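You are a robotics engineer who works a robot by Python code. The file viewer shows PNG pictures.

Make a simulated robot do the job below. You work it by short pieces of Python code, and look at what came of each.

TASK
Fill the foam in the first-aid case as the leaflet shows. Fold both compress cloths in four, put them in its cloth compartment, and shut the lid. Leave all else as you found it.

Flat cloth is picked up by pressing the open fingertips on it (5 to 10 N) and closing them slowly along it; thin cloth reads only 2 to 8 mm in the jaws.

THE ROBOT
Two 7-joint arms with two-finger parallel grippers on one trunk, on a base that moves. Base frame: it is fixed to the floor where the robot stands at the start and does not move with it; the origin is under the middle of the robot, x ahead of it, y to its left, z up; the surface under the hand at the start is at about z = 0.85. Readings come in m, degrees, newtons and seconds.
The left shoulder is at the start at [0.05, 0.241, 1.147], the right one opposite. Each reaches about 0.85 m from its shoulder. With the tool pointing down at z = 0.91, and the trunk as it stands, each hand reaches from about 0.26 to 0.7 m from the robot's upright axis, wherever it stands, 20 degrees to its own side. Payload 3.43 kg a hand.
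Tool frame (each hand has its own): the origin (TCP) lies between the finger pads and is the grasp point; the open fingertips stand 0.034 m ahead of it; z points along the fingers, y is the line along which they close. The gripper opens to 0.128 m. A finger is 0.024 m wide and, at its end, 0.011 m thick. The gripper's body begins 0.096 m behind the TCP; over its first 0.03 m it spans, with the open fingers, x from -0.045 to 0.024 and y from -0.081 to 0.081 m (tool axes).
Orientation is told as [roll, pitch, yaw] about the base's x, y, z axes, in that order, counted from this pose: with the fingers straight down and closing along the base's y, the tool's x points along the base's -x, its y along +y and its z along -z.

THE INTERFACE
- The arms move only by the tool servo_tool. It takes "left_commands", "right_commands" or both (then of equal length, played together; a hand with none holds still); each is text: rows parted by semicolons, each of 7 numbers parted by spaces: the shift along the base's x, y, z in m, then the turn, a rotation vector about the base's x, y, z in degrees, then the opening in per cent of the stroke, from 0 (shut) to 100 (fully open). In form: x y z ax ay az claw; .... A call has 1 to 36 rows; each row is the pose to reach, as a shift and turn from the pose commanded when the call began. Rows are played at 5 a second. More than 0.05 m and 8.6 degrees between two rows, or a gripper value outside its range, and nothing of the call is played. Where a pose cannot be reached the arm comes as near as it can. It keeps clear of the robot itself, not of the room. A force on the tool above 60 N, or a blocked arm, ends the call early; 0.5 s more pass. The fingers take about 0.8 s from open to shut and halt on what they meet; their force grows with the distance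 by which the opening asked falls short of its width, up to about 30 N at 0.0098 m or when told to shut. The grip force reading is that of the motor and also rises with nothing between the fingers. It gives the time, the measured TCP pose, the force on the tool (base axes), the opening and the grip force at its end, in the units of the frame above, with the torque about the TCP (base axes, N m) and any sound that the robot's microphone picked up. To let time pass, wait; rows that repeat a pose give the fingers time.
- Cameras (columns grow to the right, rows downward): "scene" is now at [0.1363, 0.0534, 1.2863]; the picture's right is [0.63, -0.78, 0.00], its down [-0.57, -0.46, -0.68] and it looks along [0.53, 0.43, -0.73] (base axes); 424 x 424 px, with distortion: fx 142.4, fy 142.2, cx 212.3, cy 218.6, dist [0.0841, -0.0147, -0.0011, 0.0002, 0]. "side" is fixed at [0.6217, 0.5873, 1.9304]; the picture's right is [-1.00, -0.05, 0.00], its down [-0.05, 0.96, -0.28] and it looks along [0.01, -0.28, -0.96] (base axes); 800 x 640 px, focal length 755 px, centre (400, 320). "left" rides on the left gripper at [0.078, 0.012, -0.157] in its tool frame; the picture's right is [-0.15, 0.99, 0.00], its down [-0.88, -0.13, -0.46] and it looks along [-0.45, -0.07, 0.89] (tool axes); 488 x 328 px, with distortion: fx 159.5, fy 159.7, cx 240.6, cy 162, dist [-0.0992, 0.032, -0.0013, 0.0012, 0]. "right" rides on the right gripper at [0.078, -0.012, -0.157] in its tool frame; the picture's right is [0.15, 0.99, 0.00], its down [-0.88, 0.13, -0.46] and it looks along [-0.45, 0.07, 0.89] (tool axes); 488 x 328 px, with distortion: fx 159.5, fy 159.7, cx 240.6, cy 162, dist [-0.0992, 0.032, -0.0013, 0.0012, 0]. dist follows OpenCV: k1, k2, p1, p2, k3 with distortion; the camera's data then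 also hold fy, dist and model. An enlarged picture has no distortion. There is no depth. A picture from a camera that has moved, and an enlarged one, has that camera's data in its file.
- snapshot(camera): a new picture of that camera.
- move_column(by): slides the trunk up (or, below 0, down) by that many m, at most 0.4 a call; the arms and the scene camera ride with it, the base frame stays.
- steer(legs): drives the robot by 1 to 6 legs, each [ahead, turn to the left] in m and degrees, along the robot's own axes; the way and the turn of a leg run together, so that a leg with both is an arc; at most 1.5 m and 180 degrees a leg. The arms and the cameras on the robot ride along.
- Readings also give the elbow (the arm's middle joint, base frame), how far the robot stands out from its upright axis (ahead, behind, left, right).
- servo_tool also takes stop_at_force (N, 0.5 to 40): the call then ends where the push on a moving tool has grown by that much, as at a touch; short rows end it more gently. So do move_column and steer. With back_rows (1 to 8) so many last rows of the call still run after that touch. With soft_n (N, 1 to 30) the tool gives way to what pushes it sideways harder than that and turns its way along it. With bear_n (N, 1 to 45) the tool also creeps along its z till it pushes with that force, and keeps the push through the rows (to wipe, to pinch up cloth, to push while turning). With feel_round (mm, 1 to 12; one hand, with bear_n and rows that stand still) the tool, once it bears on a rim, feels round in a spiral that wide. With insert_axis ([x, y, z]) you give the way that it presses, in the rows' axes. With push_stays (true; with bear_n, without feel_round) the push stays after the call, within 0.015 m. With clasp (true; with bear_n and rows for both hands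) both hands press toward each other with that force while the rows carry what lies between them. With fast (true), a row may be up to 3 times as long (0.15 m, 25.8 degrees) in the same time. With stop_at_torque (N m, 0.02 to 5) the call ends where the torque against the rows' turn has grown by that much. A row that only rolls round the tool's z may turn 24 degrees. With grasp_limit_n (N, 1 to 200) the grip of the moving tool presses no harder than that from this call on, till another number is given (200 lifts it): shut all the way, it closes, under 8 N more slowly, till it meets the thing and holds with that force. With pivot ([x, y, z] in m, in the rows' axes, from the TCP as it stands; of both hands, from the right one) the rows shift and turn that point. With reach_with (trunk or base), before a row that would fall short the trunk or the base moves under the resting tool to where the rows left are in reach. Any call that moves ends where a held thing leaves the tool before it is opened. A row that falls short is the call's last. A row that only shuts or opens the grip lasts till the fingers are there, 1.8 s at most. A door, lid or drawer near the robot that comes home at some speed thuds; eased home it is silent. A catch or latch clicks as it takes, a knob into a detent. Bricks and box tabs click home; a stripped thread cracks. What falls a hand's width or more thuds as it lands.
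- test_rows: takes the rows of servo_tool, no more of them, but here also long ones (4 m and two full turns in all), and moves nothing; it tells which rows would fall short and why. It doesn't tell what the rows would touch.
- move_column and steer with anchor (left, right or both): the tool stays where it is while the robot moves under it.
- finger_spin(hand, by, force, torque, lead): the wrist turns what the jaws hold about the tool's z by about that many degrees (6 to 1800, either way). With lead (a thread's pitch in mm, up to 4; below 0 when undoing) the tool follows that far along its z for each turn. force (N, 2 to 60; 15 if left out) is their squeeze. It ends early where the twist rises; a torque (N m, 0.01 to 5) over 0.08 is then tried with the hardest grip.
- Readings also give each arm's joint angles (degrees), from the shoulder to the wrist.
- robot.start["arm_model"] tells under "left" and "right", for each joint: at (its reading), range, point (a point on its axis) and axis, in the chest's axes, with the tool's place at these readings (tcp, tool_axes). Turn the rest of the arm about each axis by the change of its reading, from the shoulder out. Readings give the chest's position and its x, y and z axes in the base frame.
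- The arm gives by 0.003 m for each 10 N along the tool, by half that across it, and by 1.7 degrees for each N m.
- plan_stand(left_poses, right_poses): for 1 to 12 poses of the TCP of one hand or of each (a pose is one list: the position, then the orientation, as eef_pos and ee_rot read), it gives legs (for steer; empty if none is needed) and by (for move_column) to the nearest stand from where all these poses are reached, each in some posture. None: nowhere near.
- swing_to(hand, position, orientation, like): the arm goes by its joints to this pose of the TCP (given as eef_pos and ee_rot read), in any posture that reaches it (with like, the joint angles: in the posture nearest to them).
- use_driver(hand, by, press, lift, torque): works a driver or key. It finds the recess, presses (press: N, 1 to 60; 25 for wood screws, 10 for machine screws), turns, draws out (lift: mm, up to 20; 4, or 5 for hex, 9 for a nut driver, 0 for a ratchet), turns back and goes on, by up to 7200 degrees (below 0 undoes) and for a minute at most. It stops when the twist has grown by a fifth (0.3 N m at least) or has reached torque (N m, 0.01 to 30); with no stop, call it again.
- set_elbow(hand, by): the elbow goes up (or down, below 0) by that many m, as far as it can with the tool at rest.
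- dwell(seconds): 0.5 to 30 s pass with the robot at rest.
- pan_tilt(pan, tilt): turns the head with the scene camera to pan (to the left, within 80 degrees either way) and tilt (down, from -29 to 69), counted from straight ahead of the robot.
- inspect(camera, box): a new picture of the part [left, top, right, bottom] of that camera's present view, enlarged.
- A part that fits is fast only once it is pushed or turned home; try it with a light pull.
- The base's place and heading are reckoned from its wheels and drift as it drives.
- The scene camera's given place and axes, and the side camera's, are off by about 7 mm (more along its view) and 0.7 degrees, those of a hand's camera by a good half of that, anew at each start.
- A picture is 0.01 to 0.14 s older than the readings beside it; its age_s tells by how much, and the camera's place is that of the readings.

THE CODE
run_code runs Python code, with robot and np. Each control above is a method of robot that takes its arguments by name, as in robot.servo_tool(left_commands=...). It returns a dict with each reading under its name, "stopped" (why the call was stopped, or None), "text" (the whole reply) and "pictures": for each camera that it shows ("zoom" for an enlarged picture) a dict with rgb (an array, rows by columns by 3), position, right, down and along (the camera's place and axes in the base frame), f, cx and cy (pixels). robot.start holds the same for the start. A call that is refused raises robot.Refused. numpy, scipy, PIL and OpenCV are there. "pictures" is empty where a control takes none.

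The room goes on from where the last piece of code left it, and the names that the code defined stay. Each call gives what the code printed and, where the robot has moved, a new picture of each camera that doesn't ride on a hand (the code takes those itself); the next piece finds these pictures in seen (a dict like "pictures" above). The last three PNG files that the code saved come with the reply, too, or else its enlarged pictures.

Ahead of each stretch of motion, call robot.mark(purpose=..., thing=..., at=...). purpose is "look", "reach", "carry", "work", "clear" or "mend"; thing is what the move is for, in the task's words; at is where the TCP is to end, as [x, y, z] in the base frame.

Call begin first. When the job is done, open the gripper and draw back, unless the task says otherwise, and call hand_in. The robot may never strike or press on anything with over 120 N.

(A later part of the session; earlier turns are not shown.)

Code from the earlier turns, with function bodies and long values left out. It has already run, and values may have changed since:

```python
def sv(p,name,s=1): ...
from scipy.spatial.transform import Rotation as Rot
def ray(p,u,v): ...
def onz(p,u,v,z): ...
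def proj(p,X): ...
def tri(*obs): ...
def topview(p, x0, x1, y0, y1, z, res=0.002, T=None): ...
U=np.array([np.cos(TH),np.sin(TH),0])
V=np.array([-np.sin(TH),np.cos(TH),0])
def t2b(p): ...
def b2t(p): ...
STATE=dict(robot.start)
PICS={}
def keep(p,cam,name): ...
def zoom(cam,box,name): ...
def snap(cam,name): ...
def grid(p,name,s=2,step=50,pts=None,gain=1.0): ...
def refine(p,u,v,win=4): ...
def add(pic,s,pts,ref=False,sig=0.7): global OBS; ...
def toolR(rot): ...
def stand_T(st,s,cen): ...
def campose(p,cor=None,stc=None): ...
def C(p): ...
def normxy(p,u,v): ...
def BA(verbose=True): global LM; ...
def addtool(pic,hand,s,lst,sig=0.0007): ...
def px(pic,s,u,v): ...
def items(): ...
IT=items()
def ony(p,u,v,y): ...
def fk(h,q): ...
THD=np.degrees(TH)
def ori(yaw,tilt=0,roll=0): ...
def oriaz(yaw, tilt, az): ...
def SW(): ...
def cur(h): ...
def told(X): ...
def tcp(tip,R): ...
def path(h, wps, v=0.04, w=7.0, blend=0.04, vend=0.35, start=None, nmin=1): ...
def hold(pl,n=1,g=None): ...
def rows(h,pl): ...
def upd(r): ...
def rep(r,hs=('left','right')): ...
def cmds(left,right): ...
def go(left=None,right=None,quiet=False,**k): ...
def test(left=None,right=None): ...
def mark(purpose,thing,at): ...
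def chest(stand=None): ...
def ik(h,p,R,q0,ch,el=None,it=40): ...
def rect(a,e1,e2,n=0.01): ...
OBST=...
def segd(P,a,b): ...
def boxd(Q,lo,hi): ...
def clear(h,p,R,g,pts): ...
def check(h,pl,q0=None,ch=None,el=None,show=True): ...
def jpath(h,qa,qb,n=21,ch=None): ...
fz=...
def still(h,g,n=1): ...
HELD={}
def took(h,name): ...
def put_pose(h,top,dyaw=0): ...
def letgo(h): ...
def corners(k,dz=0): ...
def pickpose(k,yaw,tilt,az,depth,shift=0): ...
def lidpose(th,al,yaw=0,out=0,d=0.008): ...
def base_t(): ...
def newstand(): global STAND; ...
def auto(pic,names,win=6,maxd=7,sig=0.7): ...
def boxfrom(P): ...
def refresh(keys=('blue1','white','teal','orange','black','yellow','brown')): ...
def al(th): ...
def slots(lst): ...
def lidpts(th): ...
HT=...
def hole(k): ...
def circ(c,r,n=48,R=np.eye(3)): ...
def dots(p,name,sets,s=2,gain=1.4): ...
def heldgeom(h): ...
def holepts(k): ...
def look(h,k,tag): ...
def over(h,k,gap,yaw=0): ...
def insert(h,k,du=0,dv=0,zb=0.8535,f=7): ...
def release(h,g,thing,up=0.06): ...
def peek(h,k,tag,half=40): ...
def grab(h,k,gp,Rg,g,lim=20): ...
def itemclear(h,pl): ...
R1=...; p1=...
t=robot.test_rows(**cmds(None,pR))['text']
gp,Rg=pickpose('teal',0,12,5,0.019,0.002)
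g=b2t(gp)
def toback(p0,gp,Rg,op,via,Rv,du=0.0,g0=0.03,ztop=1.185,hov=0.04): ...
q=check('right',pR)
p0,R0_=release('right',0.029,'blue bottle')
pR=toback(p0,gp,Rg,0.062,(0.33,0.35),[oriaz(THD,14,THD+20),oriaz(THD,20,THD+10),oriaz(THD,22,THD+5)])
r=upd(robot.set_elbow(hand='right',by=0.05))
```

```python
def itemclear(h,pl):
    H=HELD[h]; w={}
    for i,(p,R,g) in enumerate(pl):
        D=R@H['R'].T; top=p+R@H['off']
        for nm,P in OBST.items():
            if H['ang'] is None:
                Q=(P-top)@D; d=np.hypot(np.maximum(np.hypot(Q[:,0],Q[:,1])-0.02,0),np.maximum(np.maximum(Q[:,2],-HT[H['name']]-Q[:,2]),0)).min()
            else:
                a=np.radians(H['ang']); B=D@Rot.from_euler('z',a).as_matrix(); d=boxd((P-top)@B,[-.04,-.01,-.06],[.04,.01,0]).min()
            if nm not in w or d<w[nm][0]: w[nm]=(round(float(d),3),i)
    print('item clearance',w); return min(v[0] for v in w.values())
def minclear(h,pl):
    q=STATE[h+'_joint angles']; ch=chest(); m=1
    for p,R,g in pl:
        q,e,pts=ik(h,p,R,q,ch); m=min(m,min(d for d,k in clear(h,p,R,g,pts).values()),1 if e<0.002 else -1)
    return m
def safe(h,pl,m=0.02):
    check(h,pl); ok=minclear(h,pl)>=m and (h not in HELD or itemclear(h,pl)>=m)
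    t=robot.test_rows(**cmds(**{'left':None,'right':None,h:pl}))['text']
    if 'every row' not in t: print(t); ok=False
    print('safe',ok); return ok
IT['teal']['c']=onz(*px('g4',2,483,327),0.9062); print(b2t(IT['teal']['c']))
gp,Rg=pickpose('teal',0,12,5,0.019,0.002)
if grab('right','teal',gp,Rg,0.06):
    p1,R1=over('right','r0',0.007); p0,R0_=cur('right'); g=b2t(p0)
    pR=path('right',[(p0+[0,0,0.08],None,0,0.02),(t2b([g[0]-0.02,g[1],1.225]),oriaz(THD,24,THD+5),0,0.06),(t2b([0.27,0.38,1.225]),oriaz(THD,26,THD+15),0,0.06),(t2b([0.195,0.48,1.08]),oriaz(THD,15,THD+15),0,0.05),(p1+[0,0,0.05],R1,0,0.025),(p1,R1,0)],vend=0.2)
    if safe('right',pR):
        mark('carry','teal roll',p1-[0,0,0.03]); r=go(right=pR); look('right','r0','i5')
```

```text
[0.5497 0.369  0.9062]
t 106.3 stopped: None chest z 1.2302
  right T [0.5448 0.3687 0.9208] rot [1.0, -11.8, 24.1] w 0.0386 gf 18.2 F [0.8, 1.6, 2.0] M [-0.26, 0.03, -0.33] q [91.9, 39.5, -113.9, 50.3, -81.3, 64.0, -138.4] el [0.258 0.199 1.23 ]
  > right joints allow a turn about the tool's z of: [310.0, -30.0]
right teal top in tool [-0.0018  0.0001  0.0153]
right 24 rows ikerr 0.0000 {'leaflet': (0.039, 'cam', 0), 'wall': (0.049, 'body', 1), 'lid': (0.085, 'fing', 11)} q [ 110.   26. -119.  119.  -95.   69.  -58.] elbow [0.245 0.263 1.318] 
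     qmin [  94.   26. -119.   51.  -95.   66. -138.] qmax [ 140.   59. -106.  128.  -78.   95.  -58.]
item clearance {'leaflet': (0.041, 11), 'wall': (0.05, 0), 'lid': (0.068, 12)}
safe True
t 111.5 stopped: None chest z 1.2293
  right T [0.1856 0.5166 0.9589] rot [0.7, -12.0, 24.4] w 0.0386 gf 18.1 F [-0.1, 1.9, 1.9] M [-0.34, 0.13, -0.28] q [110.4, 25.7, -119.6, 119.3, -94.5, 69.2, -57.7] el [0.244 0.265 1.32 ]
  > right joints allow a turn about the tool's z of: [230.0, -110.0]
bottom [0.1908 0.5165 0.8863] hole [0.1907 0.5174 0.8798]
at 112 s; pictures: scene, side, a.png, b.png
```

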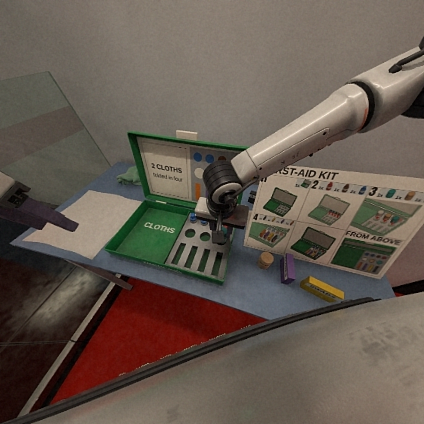

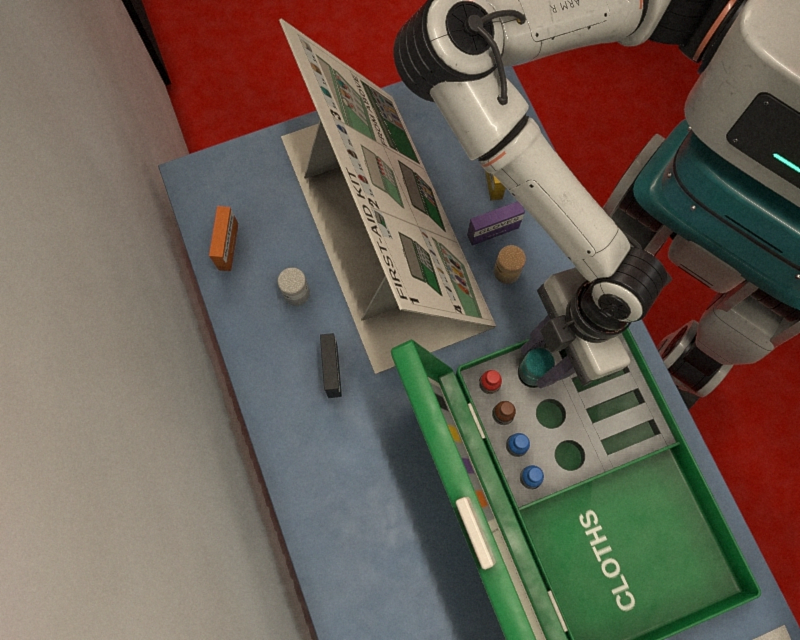

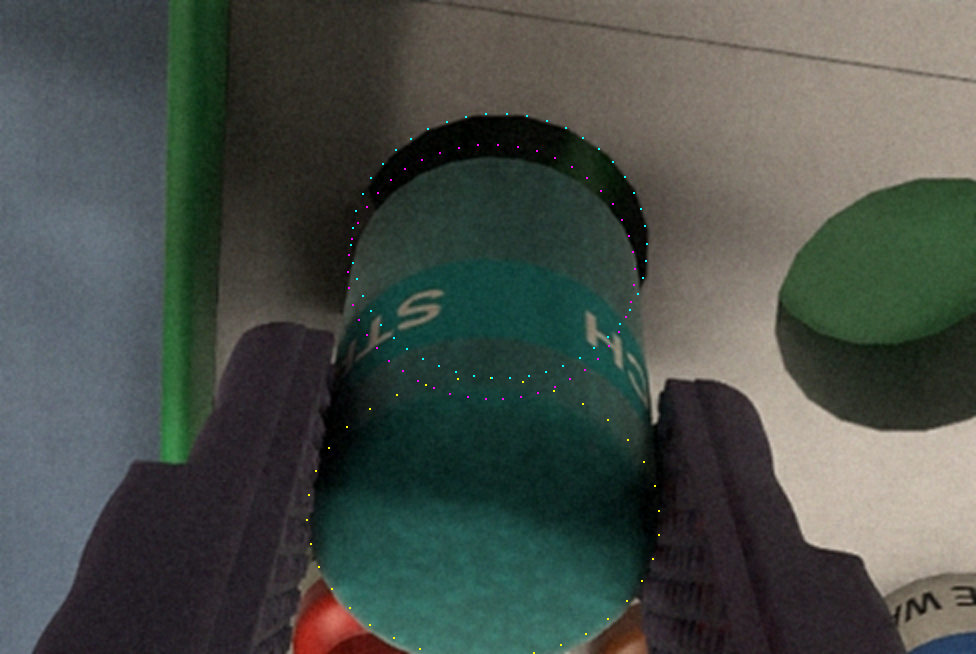

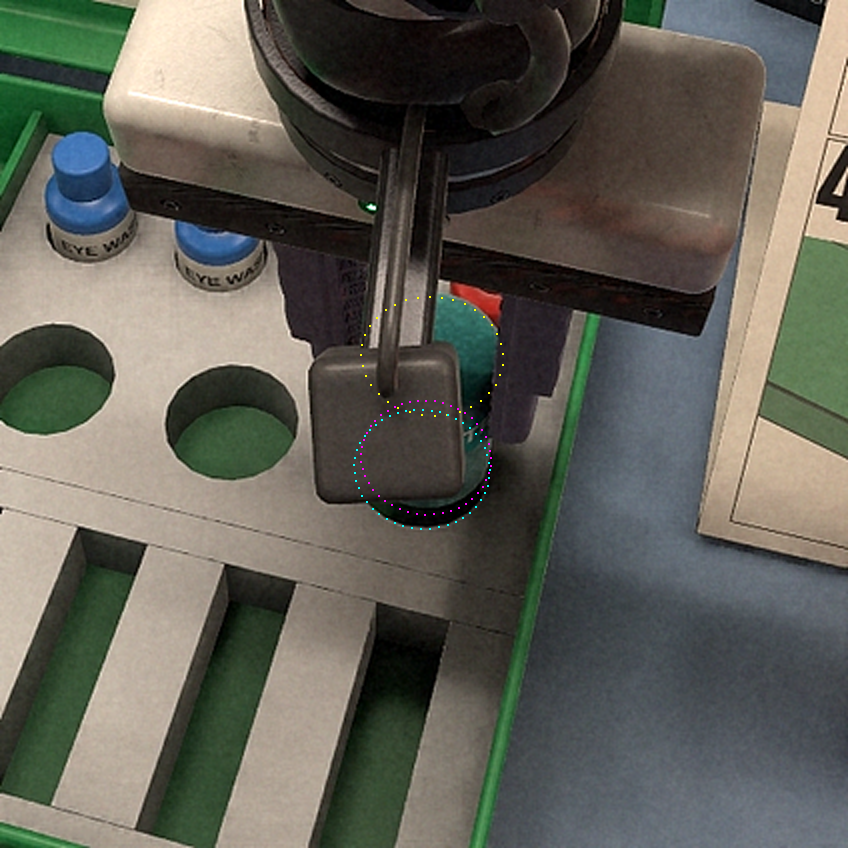

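```python
c=onz(*px('g4',2,483,327),0.9062); uv=proj(C('g4'),circ(np.r_[c[:2],0.9062-0.058+0.001],0.02,200)); e0=102-((uv[:,1].min()+.5)*2-.5)
sc0=np.linalg.norm(C('g4')['position']-np.r_[c[:2],0.849])/PICS['g4']['f']/2
uv=proj(C('i5h'),heldgeom('right')[3]); e1=157-((uv[:,1].min()+.5)*2-.5); sc1=np.linalg.norm(C('i5h')['position']-heldgeom('right')[1])/PICS['i5h']['f']/2
print('table',e0*sc0,'held',e1*sc1); du=-(e1*sc1-e0*sc0)/0.85; print(du)
r=insert('right','r0',du=float(np.clip(du,-0.0015,0.0015)),zb=0.8535)
if heldgeom('right')[1][2]<0.857:
    p0,R0_=release('right',0.047,'teal roll')
    gp,Rg=pickpose('tan',-10,0,0,0.018)
    pR=path('right',[(p0+[0,0,0.065],None,0.047,0.025),(gp+[0,0,0.07],Rg,0.058,0.025),(gp+[0,0,0.035],Rg,0.058)])
    if safe('right',pR):
        mark('reach','tan roll',gp); r=go(right=pR); peek('right','tan','g5')
```

```text
table 0.0015424481812392411 held 0.0018968376114072683
-0.00041692874137414963
t 113.3 stopped: None chest z 1.2293
  right T [0.1853 0.5179 0.9259] rot [0.6, -12.1, 24.4] w 0.0386 gf 17.6 F [0.7, 1.7, 2.4] M [-0.22, 0.18, -0.18] q [106.3, 24.2, -121.9, 117.8, -99.4, 67.1, -55.4] el [0.248 0.276 1.301]
  > right joints allow a turn about the tool's z of: [230.0, -110.0]
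bottom now [0.1906 0.5177 0.8533]
right 9 rows ikerr 0.0000 {'leaflet': (0.055, 'fing', 0), 'wall': (0.319, 'upper', 0), 'lid': (0.096, 'fing', 0)} q [ 116.   62. -128.  141.  -94.   72.  -64.] elbow [0.212 0.075 1.288] 
     qmin [ 108.   25. -128.  119.  -97.   68.  -65.] qmax [ 120.   63. -117.  141.  -87.   75.  -56.]
safe True
t 116.5 stopped: None chest z 1.2292
  right T [0.1545 0.3546 0.9567] rot [0.3, 0.0, 14.3] w 0.0586 gf 0.0 F [1.5, 0.4, 2.5] M [0.17, 0.33, -0.03] q [113.2, 63.3, -124.7, 140.8, -94.2, 73.2, -64.3] el [0.212 0.071 1.28 ]
  > right joints allow a turn about the tool's z of: [230.0, -100.0]
at 117 s; pictures: scene, side, a.png
```

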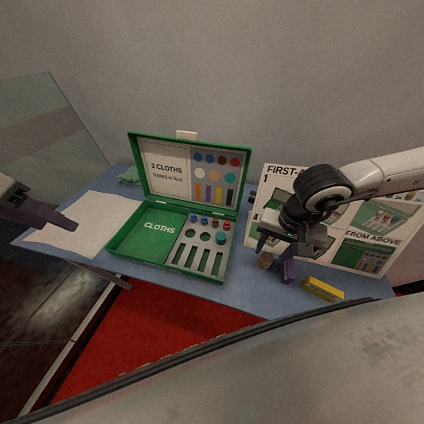

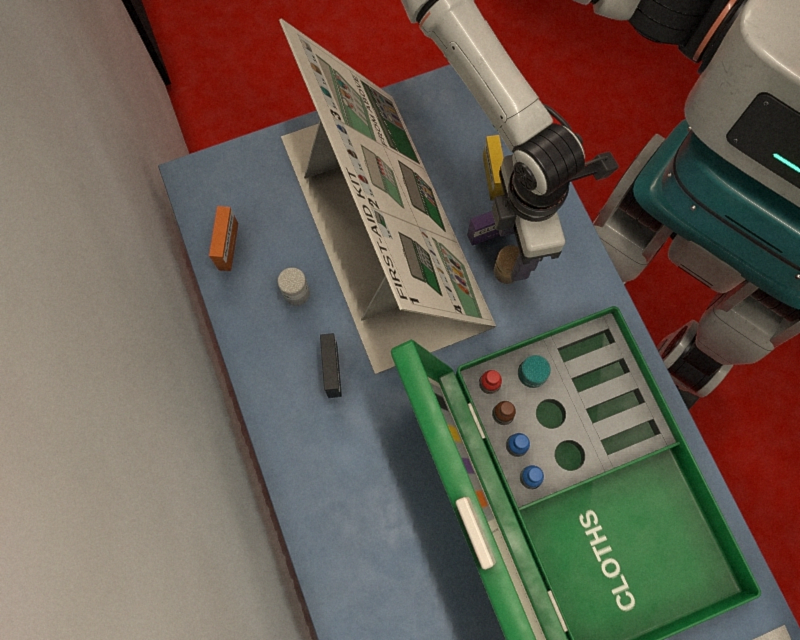

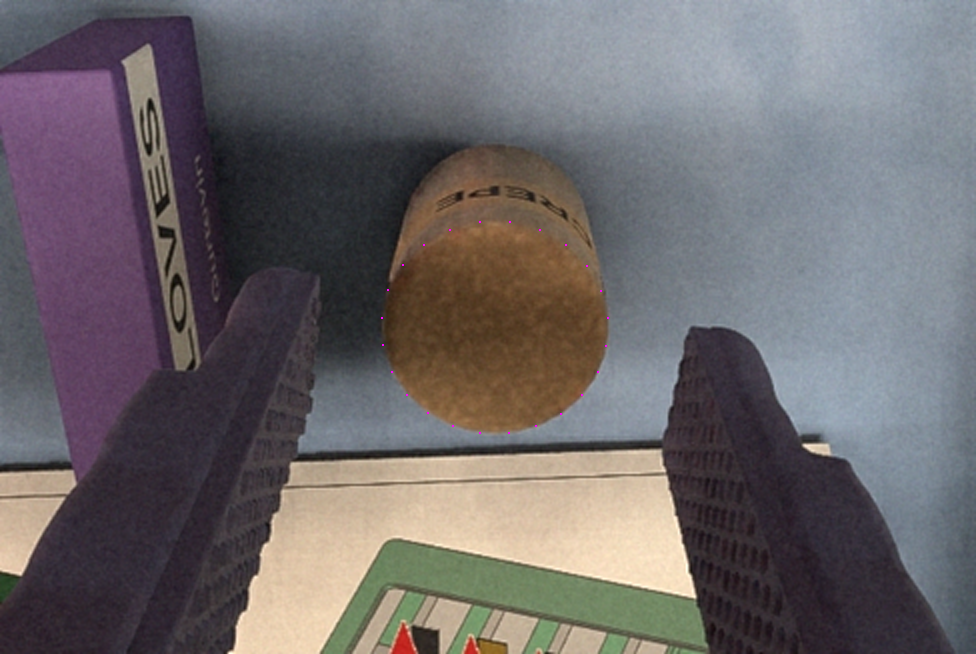

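```python
if grab('right','tan',gp,Rg,0.057):
    p1,R1=over('right','r1',0.007); p0,R0_=cur('right')
    pR=path('right',[(p0+[0,0,0.09],None,0,0.025),(p1+[0,0,0.05],R1,0,0.02),(p1,R1,0)],vend=0.2)
    if safe('right',pR):
        mark('carry','tan roll',p1-[0,0,0.03]); r=go(right=pR); look('right','r1','i6')
```

```text
t 119.1 stopped: None chest z 1.2295
  right T [0.1553 0.354  0.9212] rot [0.0, 0.1, 14.3] w 0.0386 gf 17.4 F [1.2, 0.9, 2.4] M [0.09, 0.21, 0.03] q [104.1, 62.7, -123.7, 138.9, -101.9, 71.3, -63.1] el [0.218 0.077 1.257]
  > right joints allow a turn about the tool's z of: [230.0, -110.0]
right tan top in tool [0.0006 0.0004 0.0157]
right 12 rows ikerr 0.0000 {'leaflet': (0.057, 'fing', 0), 'wall': (0.318, 'upper', 7), 'lid': (0.098, 'body', 11)} q [ 102.   21. -111.   99.  -81.   72.  -75.] elbow [0.247 0.297 1.285] 
     qmin [ 102.   21. -122.   99.  -99.   72.  -76.] qmax [ 116.   65. -108.  141.  -76.   80.  -64.]
item clearance {'leaflet': (0.035, 0), 'wall': (0.41, 11), 'lid': (0.091, 10)}
safe True
t 122.0 stopped: None chest z 1.2303
  right T [0.1908 0.5802 0.9611] rot [-0.3, 0.1, 24.6] w 0.0386 gf 17.9 F [0.1, 0.8, 2.8] M [-0.05, -0.08, 0.01] q [101.6, 20.6, -110.2, 98.5, -81.0, 73.0, -75.1] el [0.248 0.299 1.283]
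  > right joints allow a turn about the tool's z of: [260.0, -90.0]
bottom [0.1902 0.5798 0.8874] hole [0.1906 0.5794 0.8798]
at 122 s; pictures: scene, side, a.png, b.png
```

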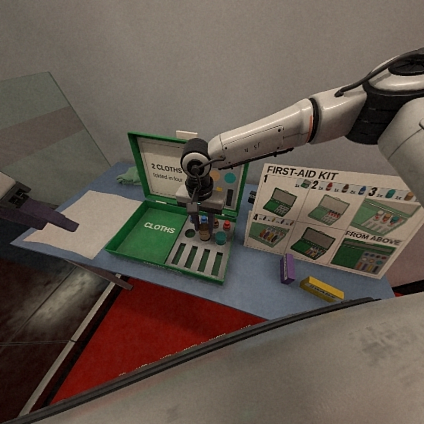

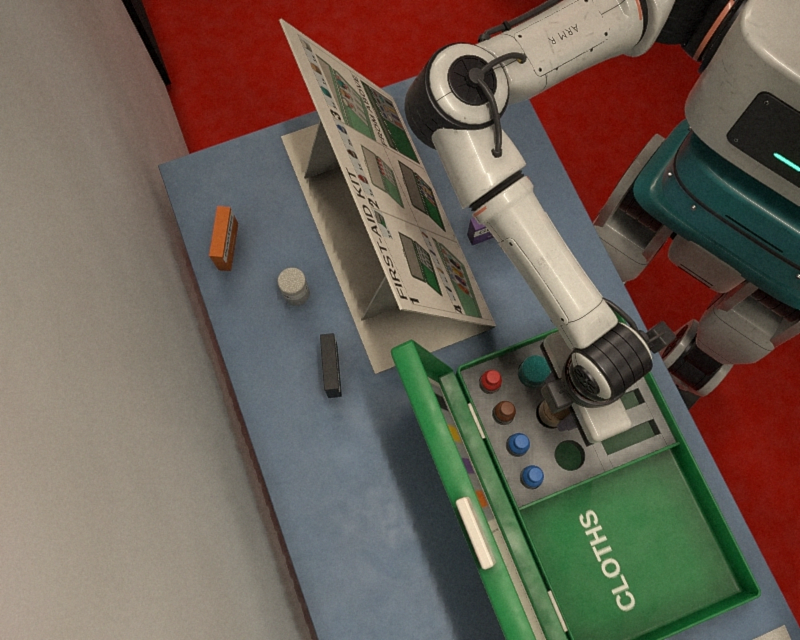

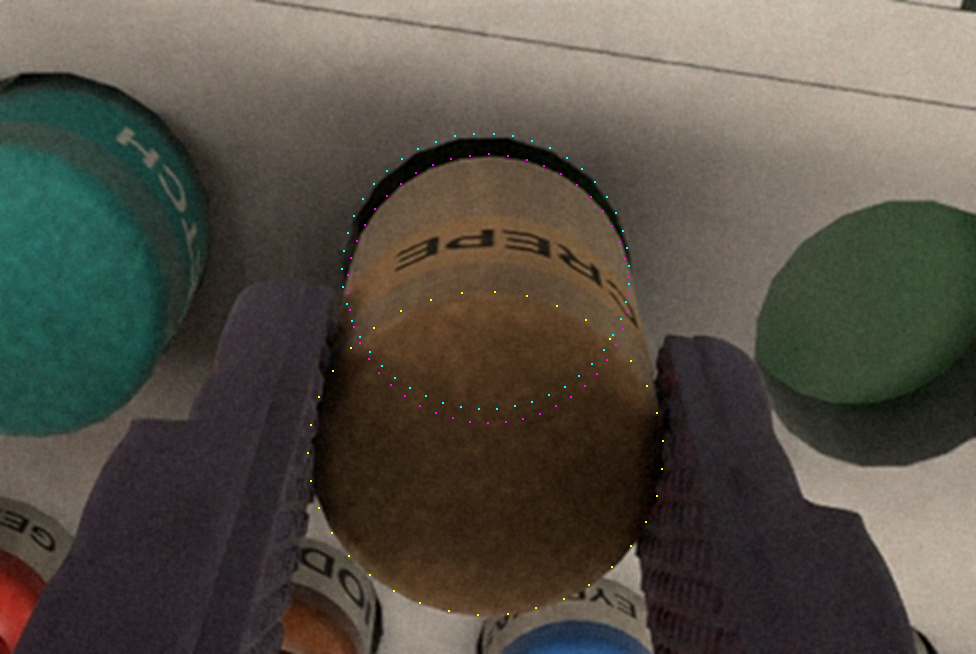

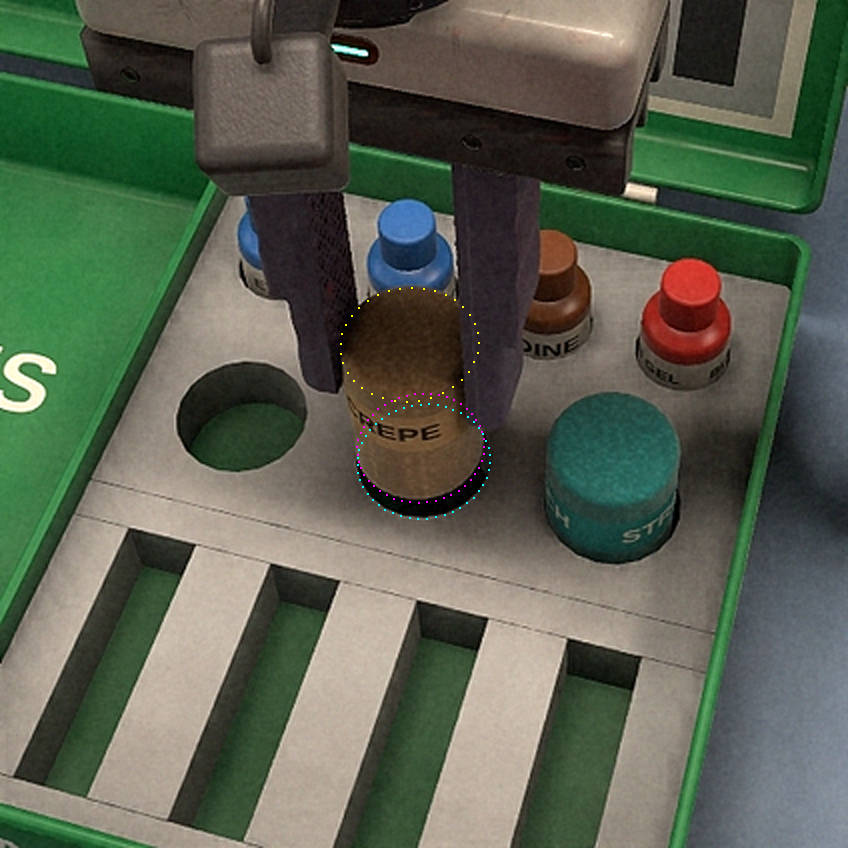

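```python
r=insert('right','r1',du=0.0007,zb=0.8535)
if heldgeom('right')[1][2]<0.857:
    p0,R0_=release('right',0.047,'tan roll')
    gp,Rg=pickpose('white',-90,0,0,0.018)
    pR=toback(p0,gp,Rg,0.06,(0.32,0.32),[oriaz(THD-30,10,THD+25),oriaz(THD-65,14,THD+10),oriaz(THD-90,8,THD+5)],du=0.016,g0=0.047)
    q=check('right',pR); check('right',[(gp,Rg,0.06)],q)
    if safe('right',pR):
        mark('reach','white roll',gp); r=go(right=pR); peek('right','white','g6'); check('right',path('right',[(gp,Rg,0.058)]))
```

```text
t 123.7 stopped: None chest z 1.2303
  right T [0.1926 0.5795 0.927 ] rot [-0.3, 0.2, 24.6] w 0.0386 gf 17.3 F [0.0, 2.3, 2.8] M [-0.32, 0.03, -0.05] q [98.1, 20.0, -112.2, 97.3, -84.3, 70.1, -74.9] el [0.248 0.303 1.264]
  > right joints allow a turn about the tool's z of: [250.0, -90.0]
bottom now [0.1918 0.5791 0.8533]
right 23 rows ikerr 0.0000 {'leaflet': (0.031, 'fing', 14), 'wall': (0.078, 'body', 19), 'lid': (0.074, 'fing', 7)} q [ 103.   58. -117.   71.  -78.   77.  -50.] elbow [0.229 0.099 1.262] 
     qmin [ 100.   20. -117.   67.  -83.   72.  -76.] qmax [ 134.   67. -106.  123.  -75.  100.  -44.]
right 1 rows ikerr 0.0000 {'leaflet': (0.036, 'fore', 0), 'wall': (0.093, 'body', 0), 'lid': (0.101, 'cam', 0)} q [  99.   58. -118.   71.  -78.   72.  -50.] elbow [0.231 0.101 1.248] 
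     qmin [  99.   58. -118.   71.  -78.   72.  -50.] qmax [  99.   58. -118.   71.  -78.   72.  -50.]
right 23 rows ikerr 0.0000 {'leaflet': (0.031, 'fing', 14), 'wall': (0.078, 'body', 19), 'lid': (0.074, 'fing', 7)} q [ 103.   58. -117.   71.  -78.   77.  -50.] elbow [0.229 0.099 1.262] 
     qmin [ 100.   20. -117.   67.  -83.   72.  -76.] qmax [ 134.   67. -106.  123.  -75.  100.  -44.]
safe True
t 129.6 stopped: None chest z 1.2292
  right T [0.4668 0.2716 0.9636] rot [0.1, -0.1, -65.4] w 0.0597 gf 0.0 F [-0.5, 2.6, 2.8] M [-0.53, 0.07, -0.15] q [103.6, 58.5, -117.9, 71.0, -77.9, 77.2, -50.1] el [0.229 0.099 1.262]
  > right joints allow a turn about the tool's z of: [220.0, -120.0]
right 3 rows ikerr 0.0000 {'leaflet': (0.036, 'fore', 2), 'wall': (0.09, 'body', 0), 'lid': (0.101, 'cam', 2)} q [  99.   58. -119.   71.  -78.   72.  -50.] elbow [0.231 0.101 1.248] 
     qmin [  99.   58. -119.   71.  -78.   72.  -50.] qmax [ 102.   58. -118.   71.  -78.   76.  -50.]
at 130 s; pictures: scene, side, a.png
```

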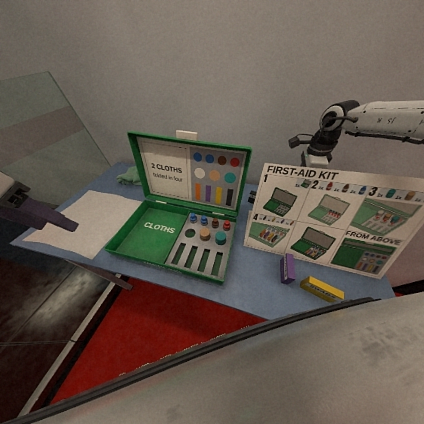

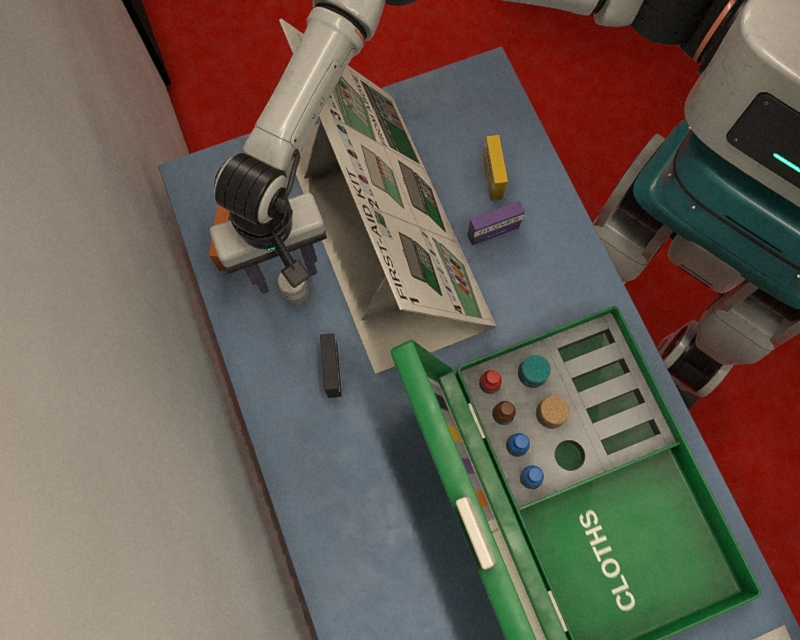

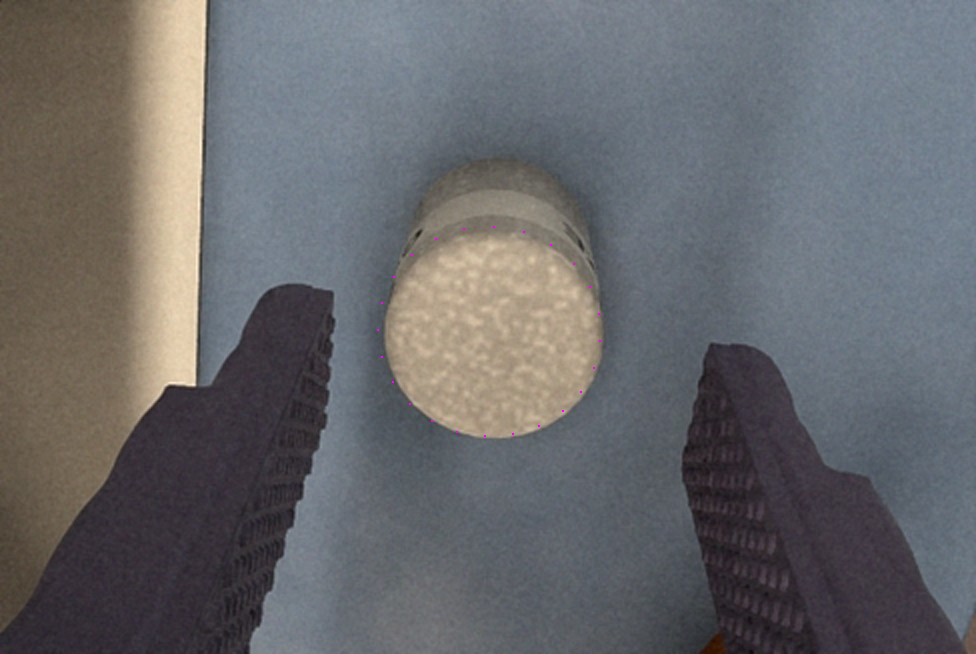

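```python
IT['white']['c']=onz(*px('g6',2,494,334),0.9062); print(b2t(IT['white']['c']))
gp,Rg=pickpose('white',-90,0,0,0.018)
if grab('right','white',gp,Rg,0.057):
    p1,R1=over('right','r2',0.007); p0,R0_=cur('right'); g=b2t(p0)
    pR=path('right',[(p0+[0,0,0.06]+0.012*U,None,0,0.02),(t2b([g[0]+0.015,g[1]+0.01,1.225]),oriaz(THD-80,14,THD+5),0,0.06),(t2b([0.27,0.38,1.225]),oriaz(THD-40,20,THD+25),0,0.06),(t2b([0.195,0.58,1.07]),oriaz(THD-8,4,THD+30),0,0.05),(p1+[0,0,0.05],R1,0,0.025),(p1,R1,0)],vend=0.2)
    if safe('right',pR):
        mark('carry','white roll',p1-[0,0,0.03]); r=go(right=pR); look('right','r2','i7')
```

```text
[0.4634 0.2712 0.9062]
t 131.7 stopped: None chest z 1.2292
  right T [0.4631 0.2713 0.9221] rot [0.0, -0.2, -65.4] w 0.0383 gf 17.3 F [1.2, 0.6, 2.7] M [0.01, 0.3, -0.02] q [98.6, 58.0, -118.1, 70.7, -78.5, 72.2, -49.8] el [0.232 0.102 1.247]
  > right joints allow a turn about the tool's z of: [220.0, -120.0]
right white top in tool [-0.0001  0.0003  0.0159]
right 25 rows ikerr 0.0000 {'leaflet': (0.042, 'body', 0), 'wall': (0.081, 'body', 2), 'lid': (0.086, 'fing', 15)} q [ 100.   10. -109.   84.  -78.   74.  -78.] elbow [0.229 0.354 1.277] 
     qmin [ 100.   10. -118.   69.  -82.   74.  -79.] qmax [ 137.   63. -102.  118.  -72.   99.  -50.]
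item clearance {'leaflet': (0.038, 10), 'wall': (0.11, 6), 'lid': (0.069, 14)}
safe True
t 137.1 stopped: None chest z 1.2303
  right T [0.1905 0.6417 0.9603] rot [0.0, 0.1, 23.9] w 0.0383 gf 17.3 F [0.1, 2.7, 1.6] M [-0.3, 0.1, -0.08] q [99.9, 9.9, -109.5, 84.3, -77.9, 73.6, -78.0] el [0.23  0.354 1.277]
  > right joints allow a turn about the tool's z of: [270.0, -90.0]
bottom [0.1902 0.6417 0.8864] hole [0.1906 0.6415 0.8799]
at 137 s; pictures: scene, side, a.png, b.png
```

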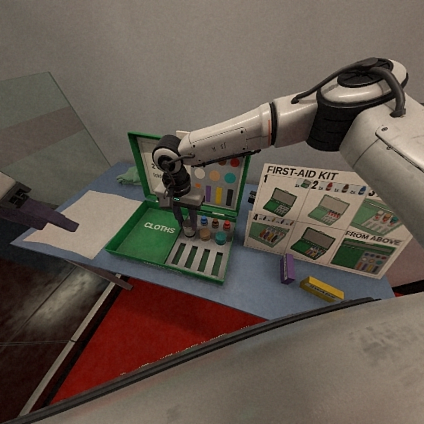

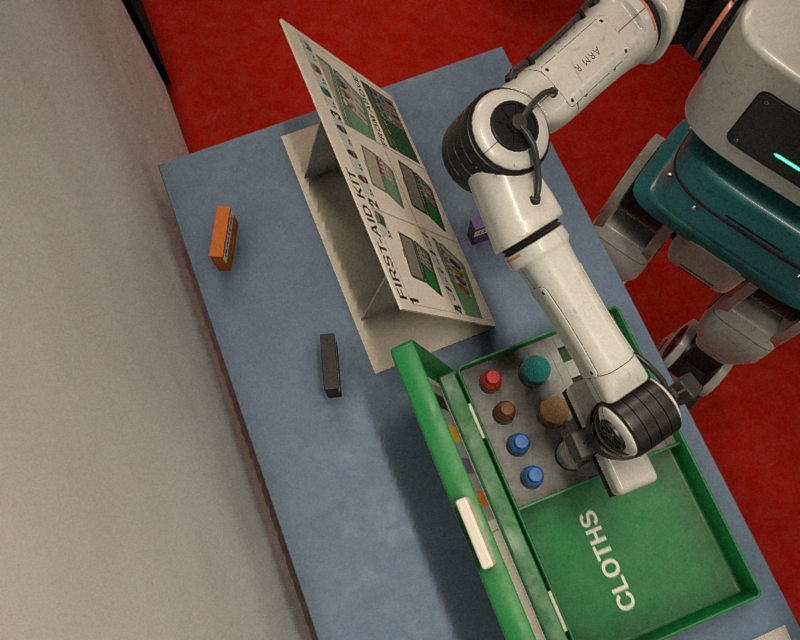

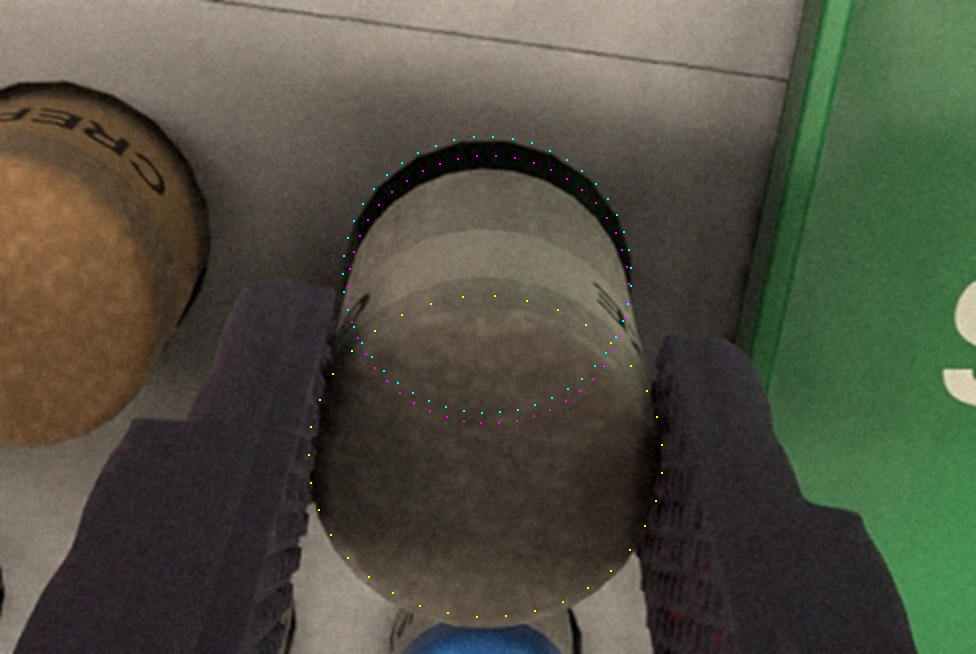

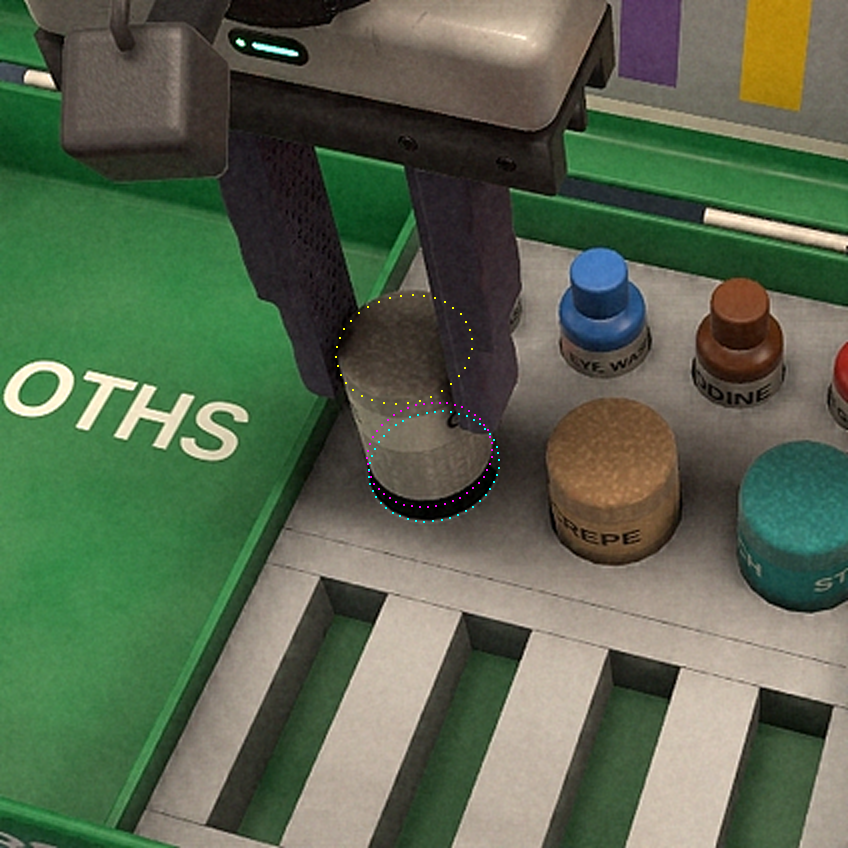

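```python
r=insert('right','r2',du=0.0,zb=0.8535)
if heldgeom('right')[1][2]<0.857:
    p0,R0_=release('right',0.047,'white roll')
    yb=IT['black']['ang']-THD-180
    gp,Rg=pickpose('black',yb,0,0,0.018); g=b2t(gp)
    pR=path('right',[(p0+[0,0,0.07],None,0.047,0.03),(t2b([0.235,0.43,1.13]),oriaz(THD-40,10,THD+25),0.044,0.07),(t2b([0.32,0.34,1.19]),oriaz(THD-75,14,THD+15),0.04,0.05),(t2b([g[0]+0.025,g[1]-0.02,1.19]),oriaz(THD+yb,8,THD+15),0.04,0.05),(gp+[0,0,0.11]+0.022*U-0.008*V,Rg,0.04,0.02),(gp+[0,0,0.04]+0.007*U,Rg,0.04)])
    q=check('right',pR); check('right',[(gp,Rg,0.04)],q)
    if safe('right',pR):
        mark('reach','black box',gp); r=go(right=pR); peek('right','black','g7',50); check('right',path('right',[(gp,Rg,0.04)]))
```

```text
t 138.8 stopped: None chest z 1.2303
  right T [0.1911 0.6404 0.9277] rot [0.0, 0.1, 24.4] w 0.0383 gf 17.6 F [-0.3, 1.8, 0.6] M [-0.31, 0.03, 0.04] q [96.6, 9.4, -111.3, 83.4, -80.6, 70.9, -78.2] el [0.231 0.358 1.259]
  > right joints allow a turn about the tool's z of: [270.0, -90.0]
bottom now [0.1909 0.6404 0.8538]
right 25 rows ikerr 0.0000 {'leaflet': (0.025, 'body', 24), 'wall': (0.074, 'body', 21), 'lid': (0.026, 'body', 24)} q [ 101.   40. -117.   63.  -73.   76.  -25.] elbow [0.255 0.193 1.267] 
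     qmin [  98.   10. -117.   59.  -79.   72.  -79.] qmax [ 135.   63. -107.  119.  -71.   96.  -25.]
right 1 rows ikerr 0.0000 {'leaflet': (0.03, 'body', 0), 'wall': (0.095, 'body', 0), 'lid': (0.028, 'body', 0)} q [  97.   40. -118.   64.  -74.   71.  -24.] elbow [0.257 0.194 1.251] 
     qmin [  97.   40. -118.   64.  -74.   71.  -24.] qmax [  97.   40. -118.   64.  -74.   71.  -24.]
right 25 rows ikerr 0.0000 {'leaflet': (0.025, 'body', 24), 'wall': (0.074, 'body', 21), 'lid': (0.026, 'body', 24)} q [ 101.   40. -117.   63.  -73.   76.  -25.] elbow [0.255 0.193 1.267] 
     qmin [  98.   10. -117.   59.  -79.   72.  -79.] qmax [ 135.   63. -107.  119.  -71.   96.  -25.]
safe True
t 145.1 stopped: None chest z 1.2295
  right T [0.4594 0.4029 0.9641] rot [0.2, -0.2, -81.4] w 0.0413 gf 0.1 F [0.8, 0.4, 2.5] M [0.0, 0.25, -0.01] q [100.4, 40.5, -116.4, 63.5, -74.1, 76.4, -24.3] el [0.255 0.192 1.265]
  > right joints allow a turn about the tool's z of: [200.0, -140.0]
right 3 rows ikerr 0.0000 {'leaflet': (0.022, 'body', 0), 'wall': (0.091, 'body', 0), 'lid': (0.026, 'body', 0)} q [  97.   41. -117.   64.  -75.   72.  -24.] elbow [0.257 0.193 1.249] 
     qmin [  97.   41. -117.   64.  -75.   72.  -24.] qmax [  99.   41. -117.   64.  -74.   75.  -24.]
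at 145 s; pictures: scene, side, a.png
```

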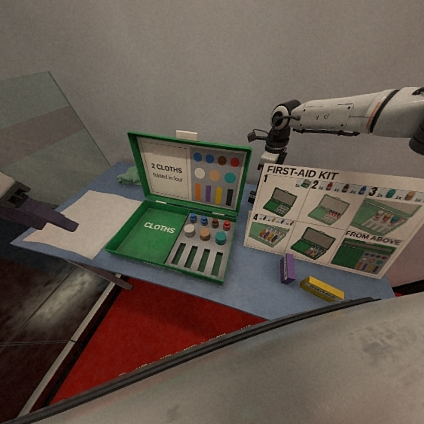

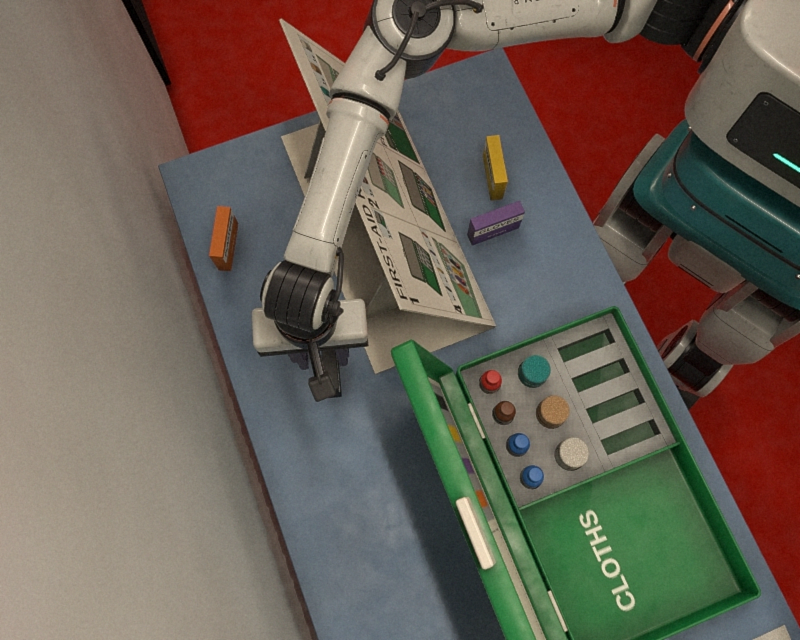

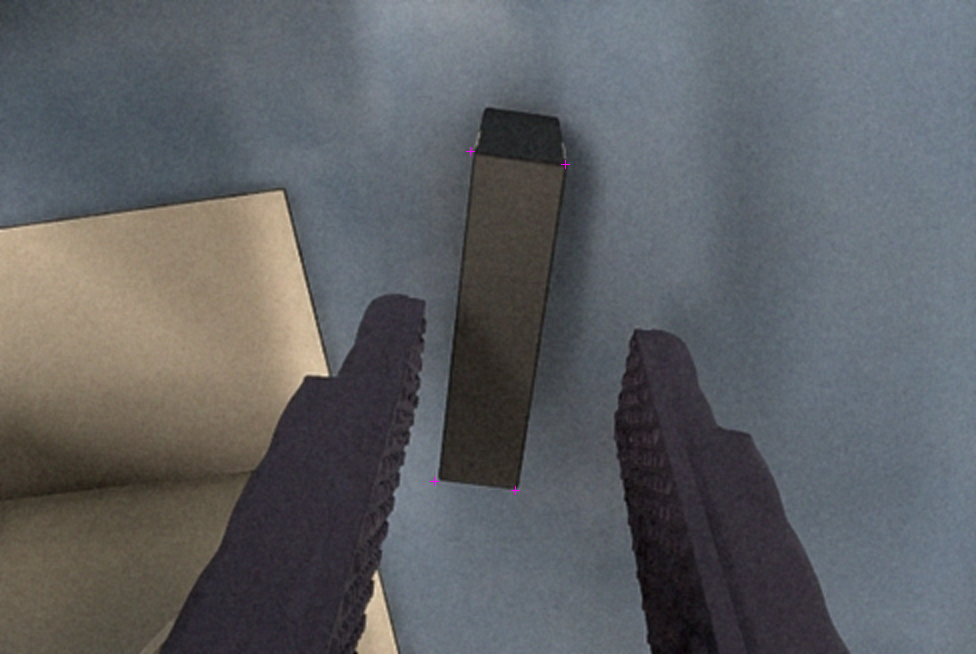

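```python
def boxseen(k,pic,pts,z=0.907):
    IT[k]=boxfrom([onz(*px(pic,2,*q),z) for q in pts]); print(k,b2t(IT[k]['c']),IT[k]['ang'])
def squareup(h):
    H=HELD[h]; H['ang']=np.degrees(np.arctan2(-H['R'][0,1],H['R'][1,1]))%180
boxseen('black','g7',[(474,152),(565,164),(518,489),(439,480)])
yb=IT['black']['ang']-THD-180; gp,Rg=pickpose('black',yb,0,0,0.018)
if grab('right','black',gp,Rg,0.04):
    squareup('right'); p1,R1=over('right','s0',0.007); p0,R0_=cur('right'); g=b2t(p0)
    pR=path('right',[(p0+[0,0,0.06]+0.018*U-0.005*V,None,0,0.02),(t2b([g[0]+0.025,g[1]-0.025,1.23]),oriaz(THD+yb+5,12,THD+15),0,0.06),(t2b([0.25,0.39,1.23]),oriaz(THD-60,20,THD+25),0,0.06),(t2b([0.125,0.49,1.07]),oriaz(THD-12,4,THD+50),0,0.05),(p1+[0,0,0.05],R1,0,0.025),(p1,R1,0)],vend=0.2)
    if safe('right',pR):
        mark('carry','black box',p1-[0,0,0.03]); r=go(right=pR)
        def lookb(h,k,tag):
            top,bot,T,B=heldgeom(h); sets=[(T,(255,255,0)),(B,(255,0,255)),(holepts(k),(0,255,255))]
            p=fz(h,tag+'h',bot+[0,0,0.02],45); dots(p,'a.png',sets)
            p=fz('scene',tag+'s',bot+[0,0,0.015],35); dots(p,'b.png',sets)
            p=fz('side',tag+'d',bot+[0,0,0.015],54); dots(p,'c.png',sets,s=1)
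            print('bottom',b2t(bot),'hole',b2t(hole(k)))
        lookb('right','s0','i8')
```

```text
black [0.4536 0.4024 0.907 ] 99.6123512117022
t 147.6 stopped: None chest z 1.2294
  right T [0.454  0.4022 0.9228] rot [-0.1, 0.3, -80.8] w 0.0189 gf 17.3 F [0.4, 2.2, 1.9] M [-0.27, 0.16, 0.0] q [97.2, 40.4, -118.9, 64.2, -73.6, 70.8, -24.5] el [0.257 0.194 1.251]
  > right joints allow a turn about the tool's z of: [200.0, -140.0]
right black top in tool [ 0.     -0.0005  0.0158]
right 26 rows ikerr 0.0000 {'leaflet': (0.027, 'body', 0), 'wall': (0.077, 'body', 2), 'lid': (0.032, 'body', 0)} q [ 108.   25. -115.  124.  -85.   67.  -55.] elbow [0.246 0.27  1.312] 
     qmin [  99.   25. -118.   61.  -85.   67.  -57.] qmax [ 141.   58. -105.  128.  -68.   95.  -26.]
item clearance {'leaflet': (0.042, 11), 'wall': (0.115, 6), 'lid': (0.039, 11)}
safe True
t 153.1 stopped: None chest z 1.2288
  right T [0.1021 0.5089 0.9616] rot [-0.4, 0.3, 24.4] w 0.0189 gf 16.9 F [0.3, 1.1, 0.6] M [-0.08, 0.11, 0.04] q [107.4, 25.3, -113.7, 123.8, -84.7, 68.3, -55.3] el [0.247 0.271 1.308]
  > right joints allow a turn about the tool's z of: [230.0, -110.0]
bottom [0.1019 0.5085 0.8868] hole [0.1022 0.5085 0.8798]
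at 153 s; pictures: scene, side, a.png, b.png, c.png
```

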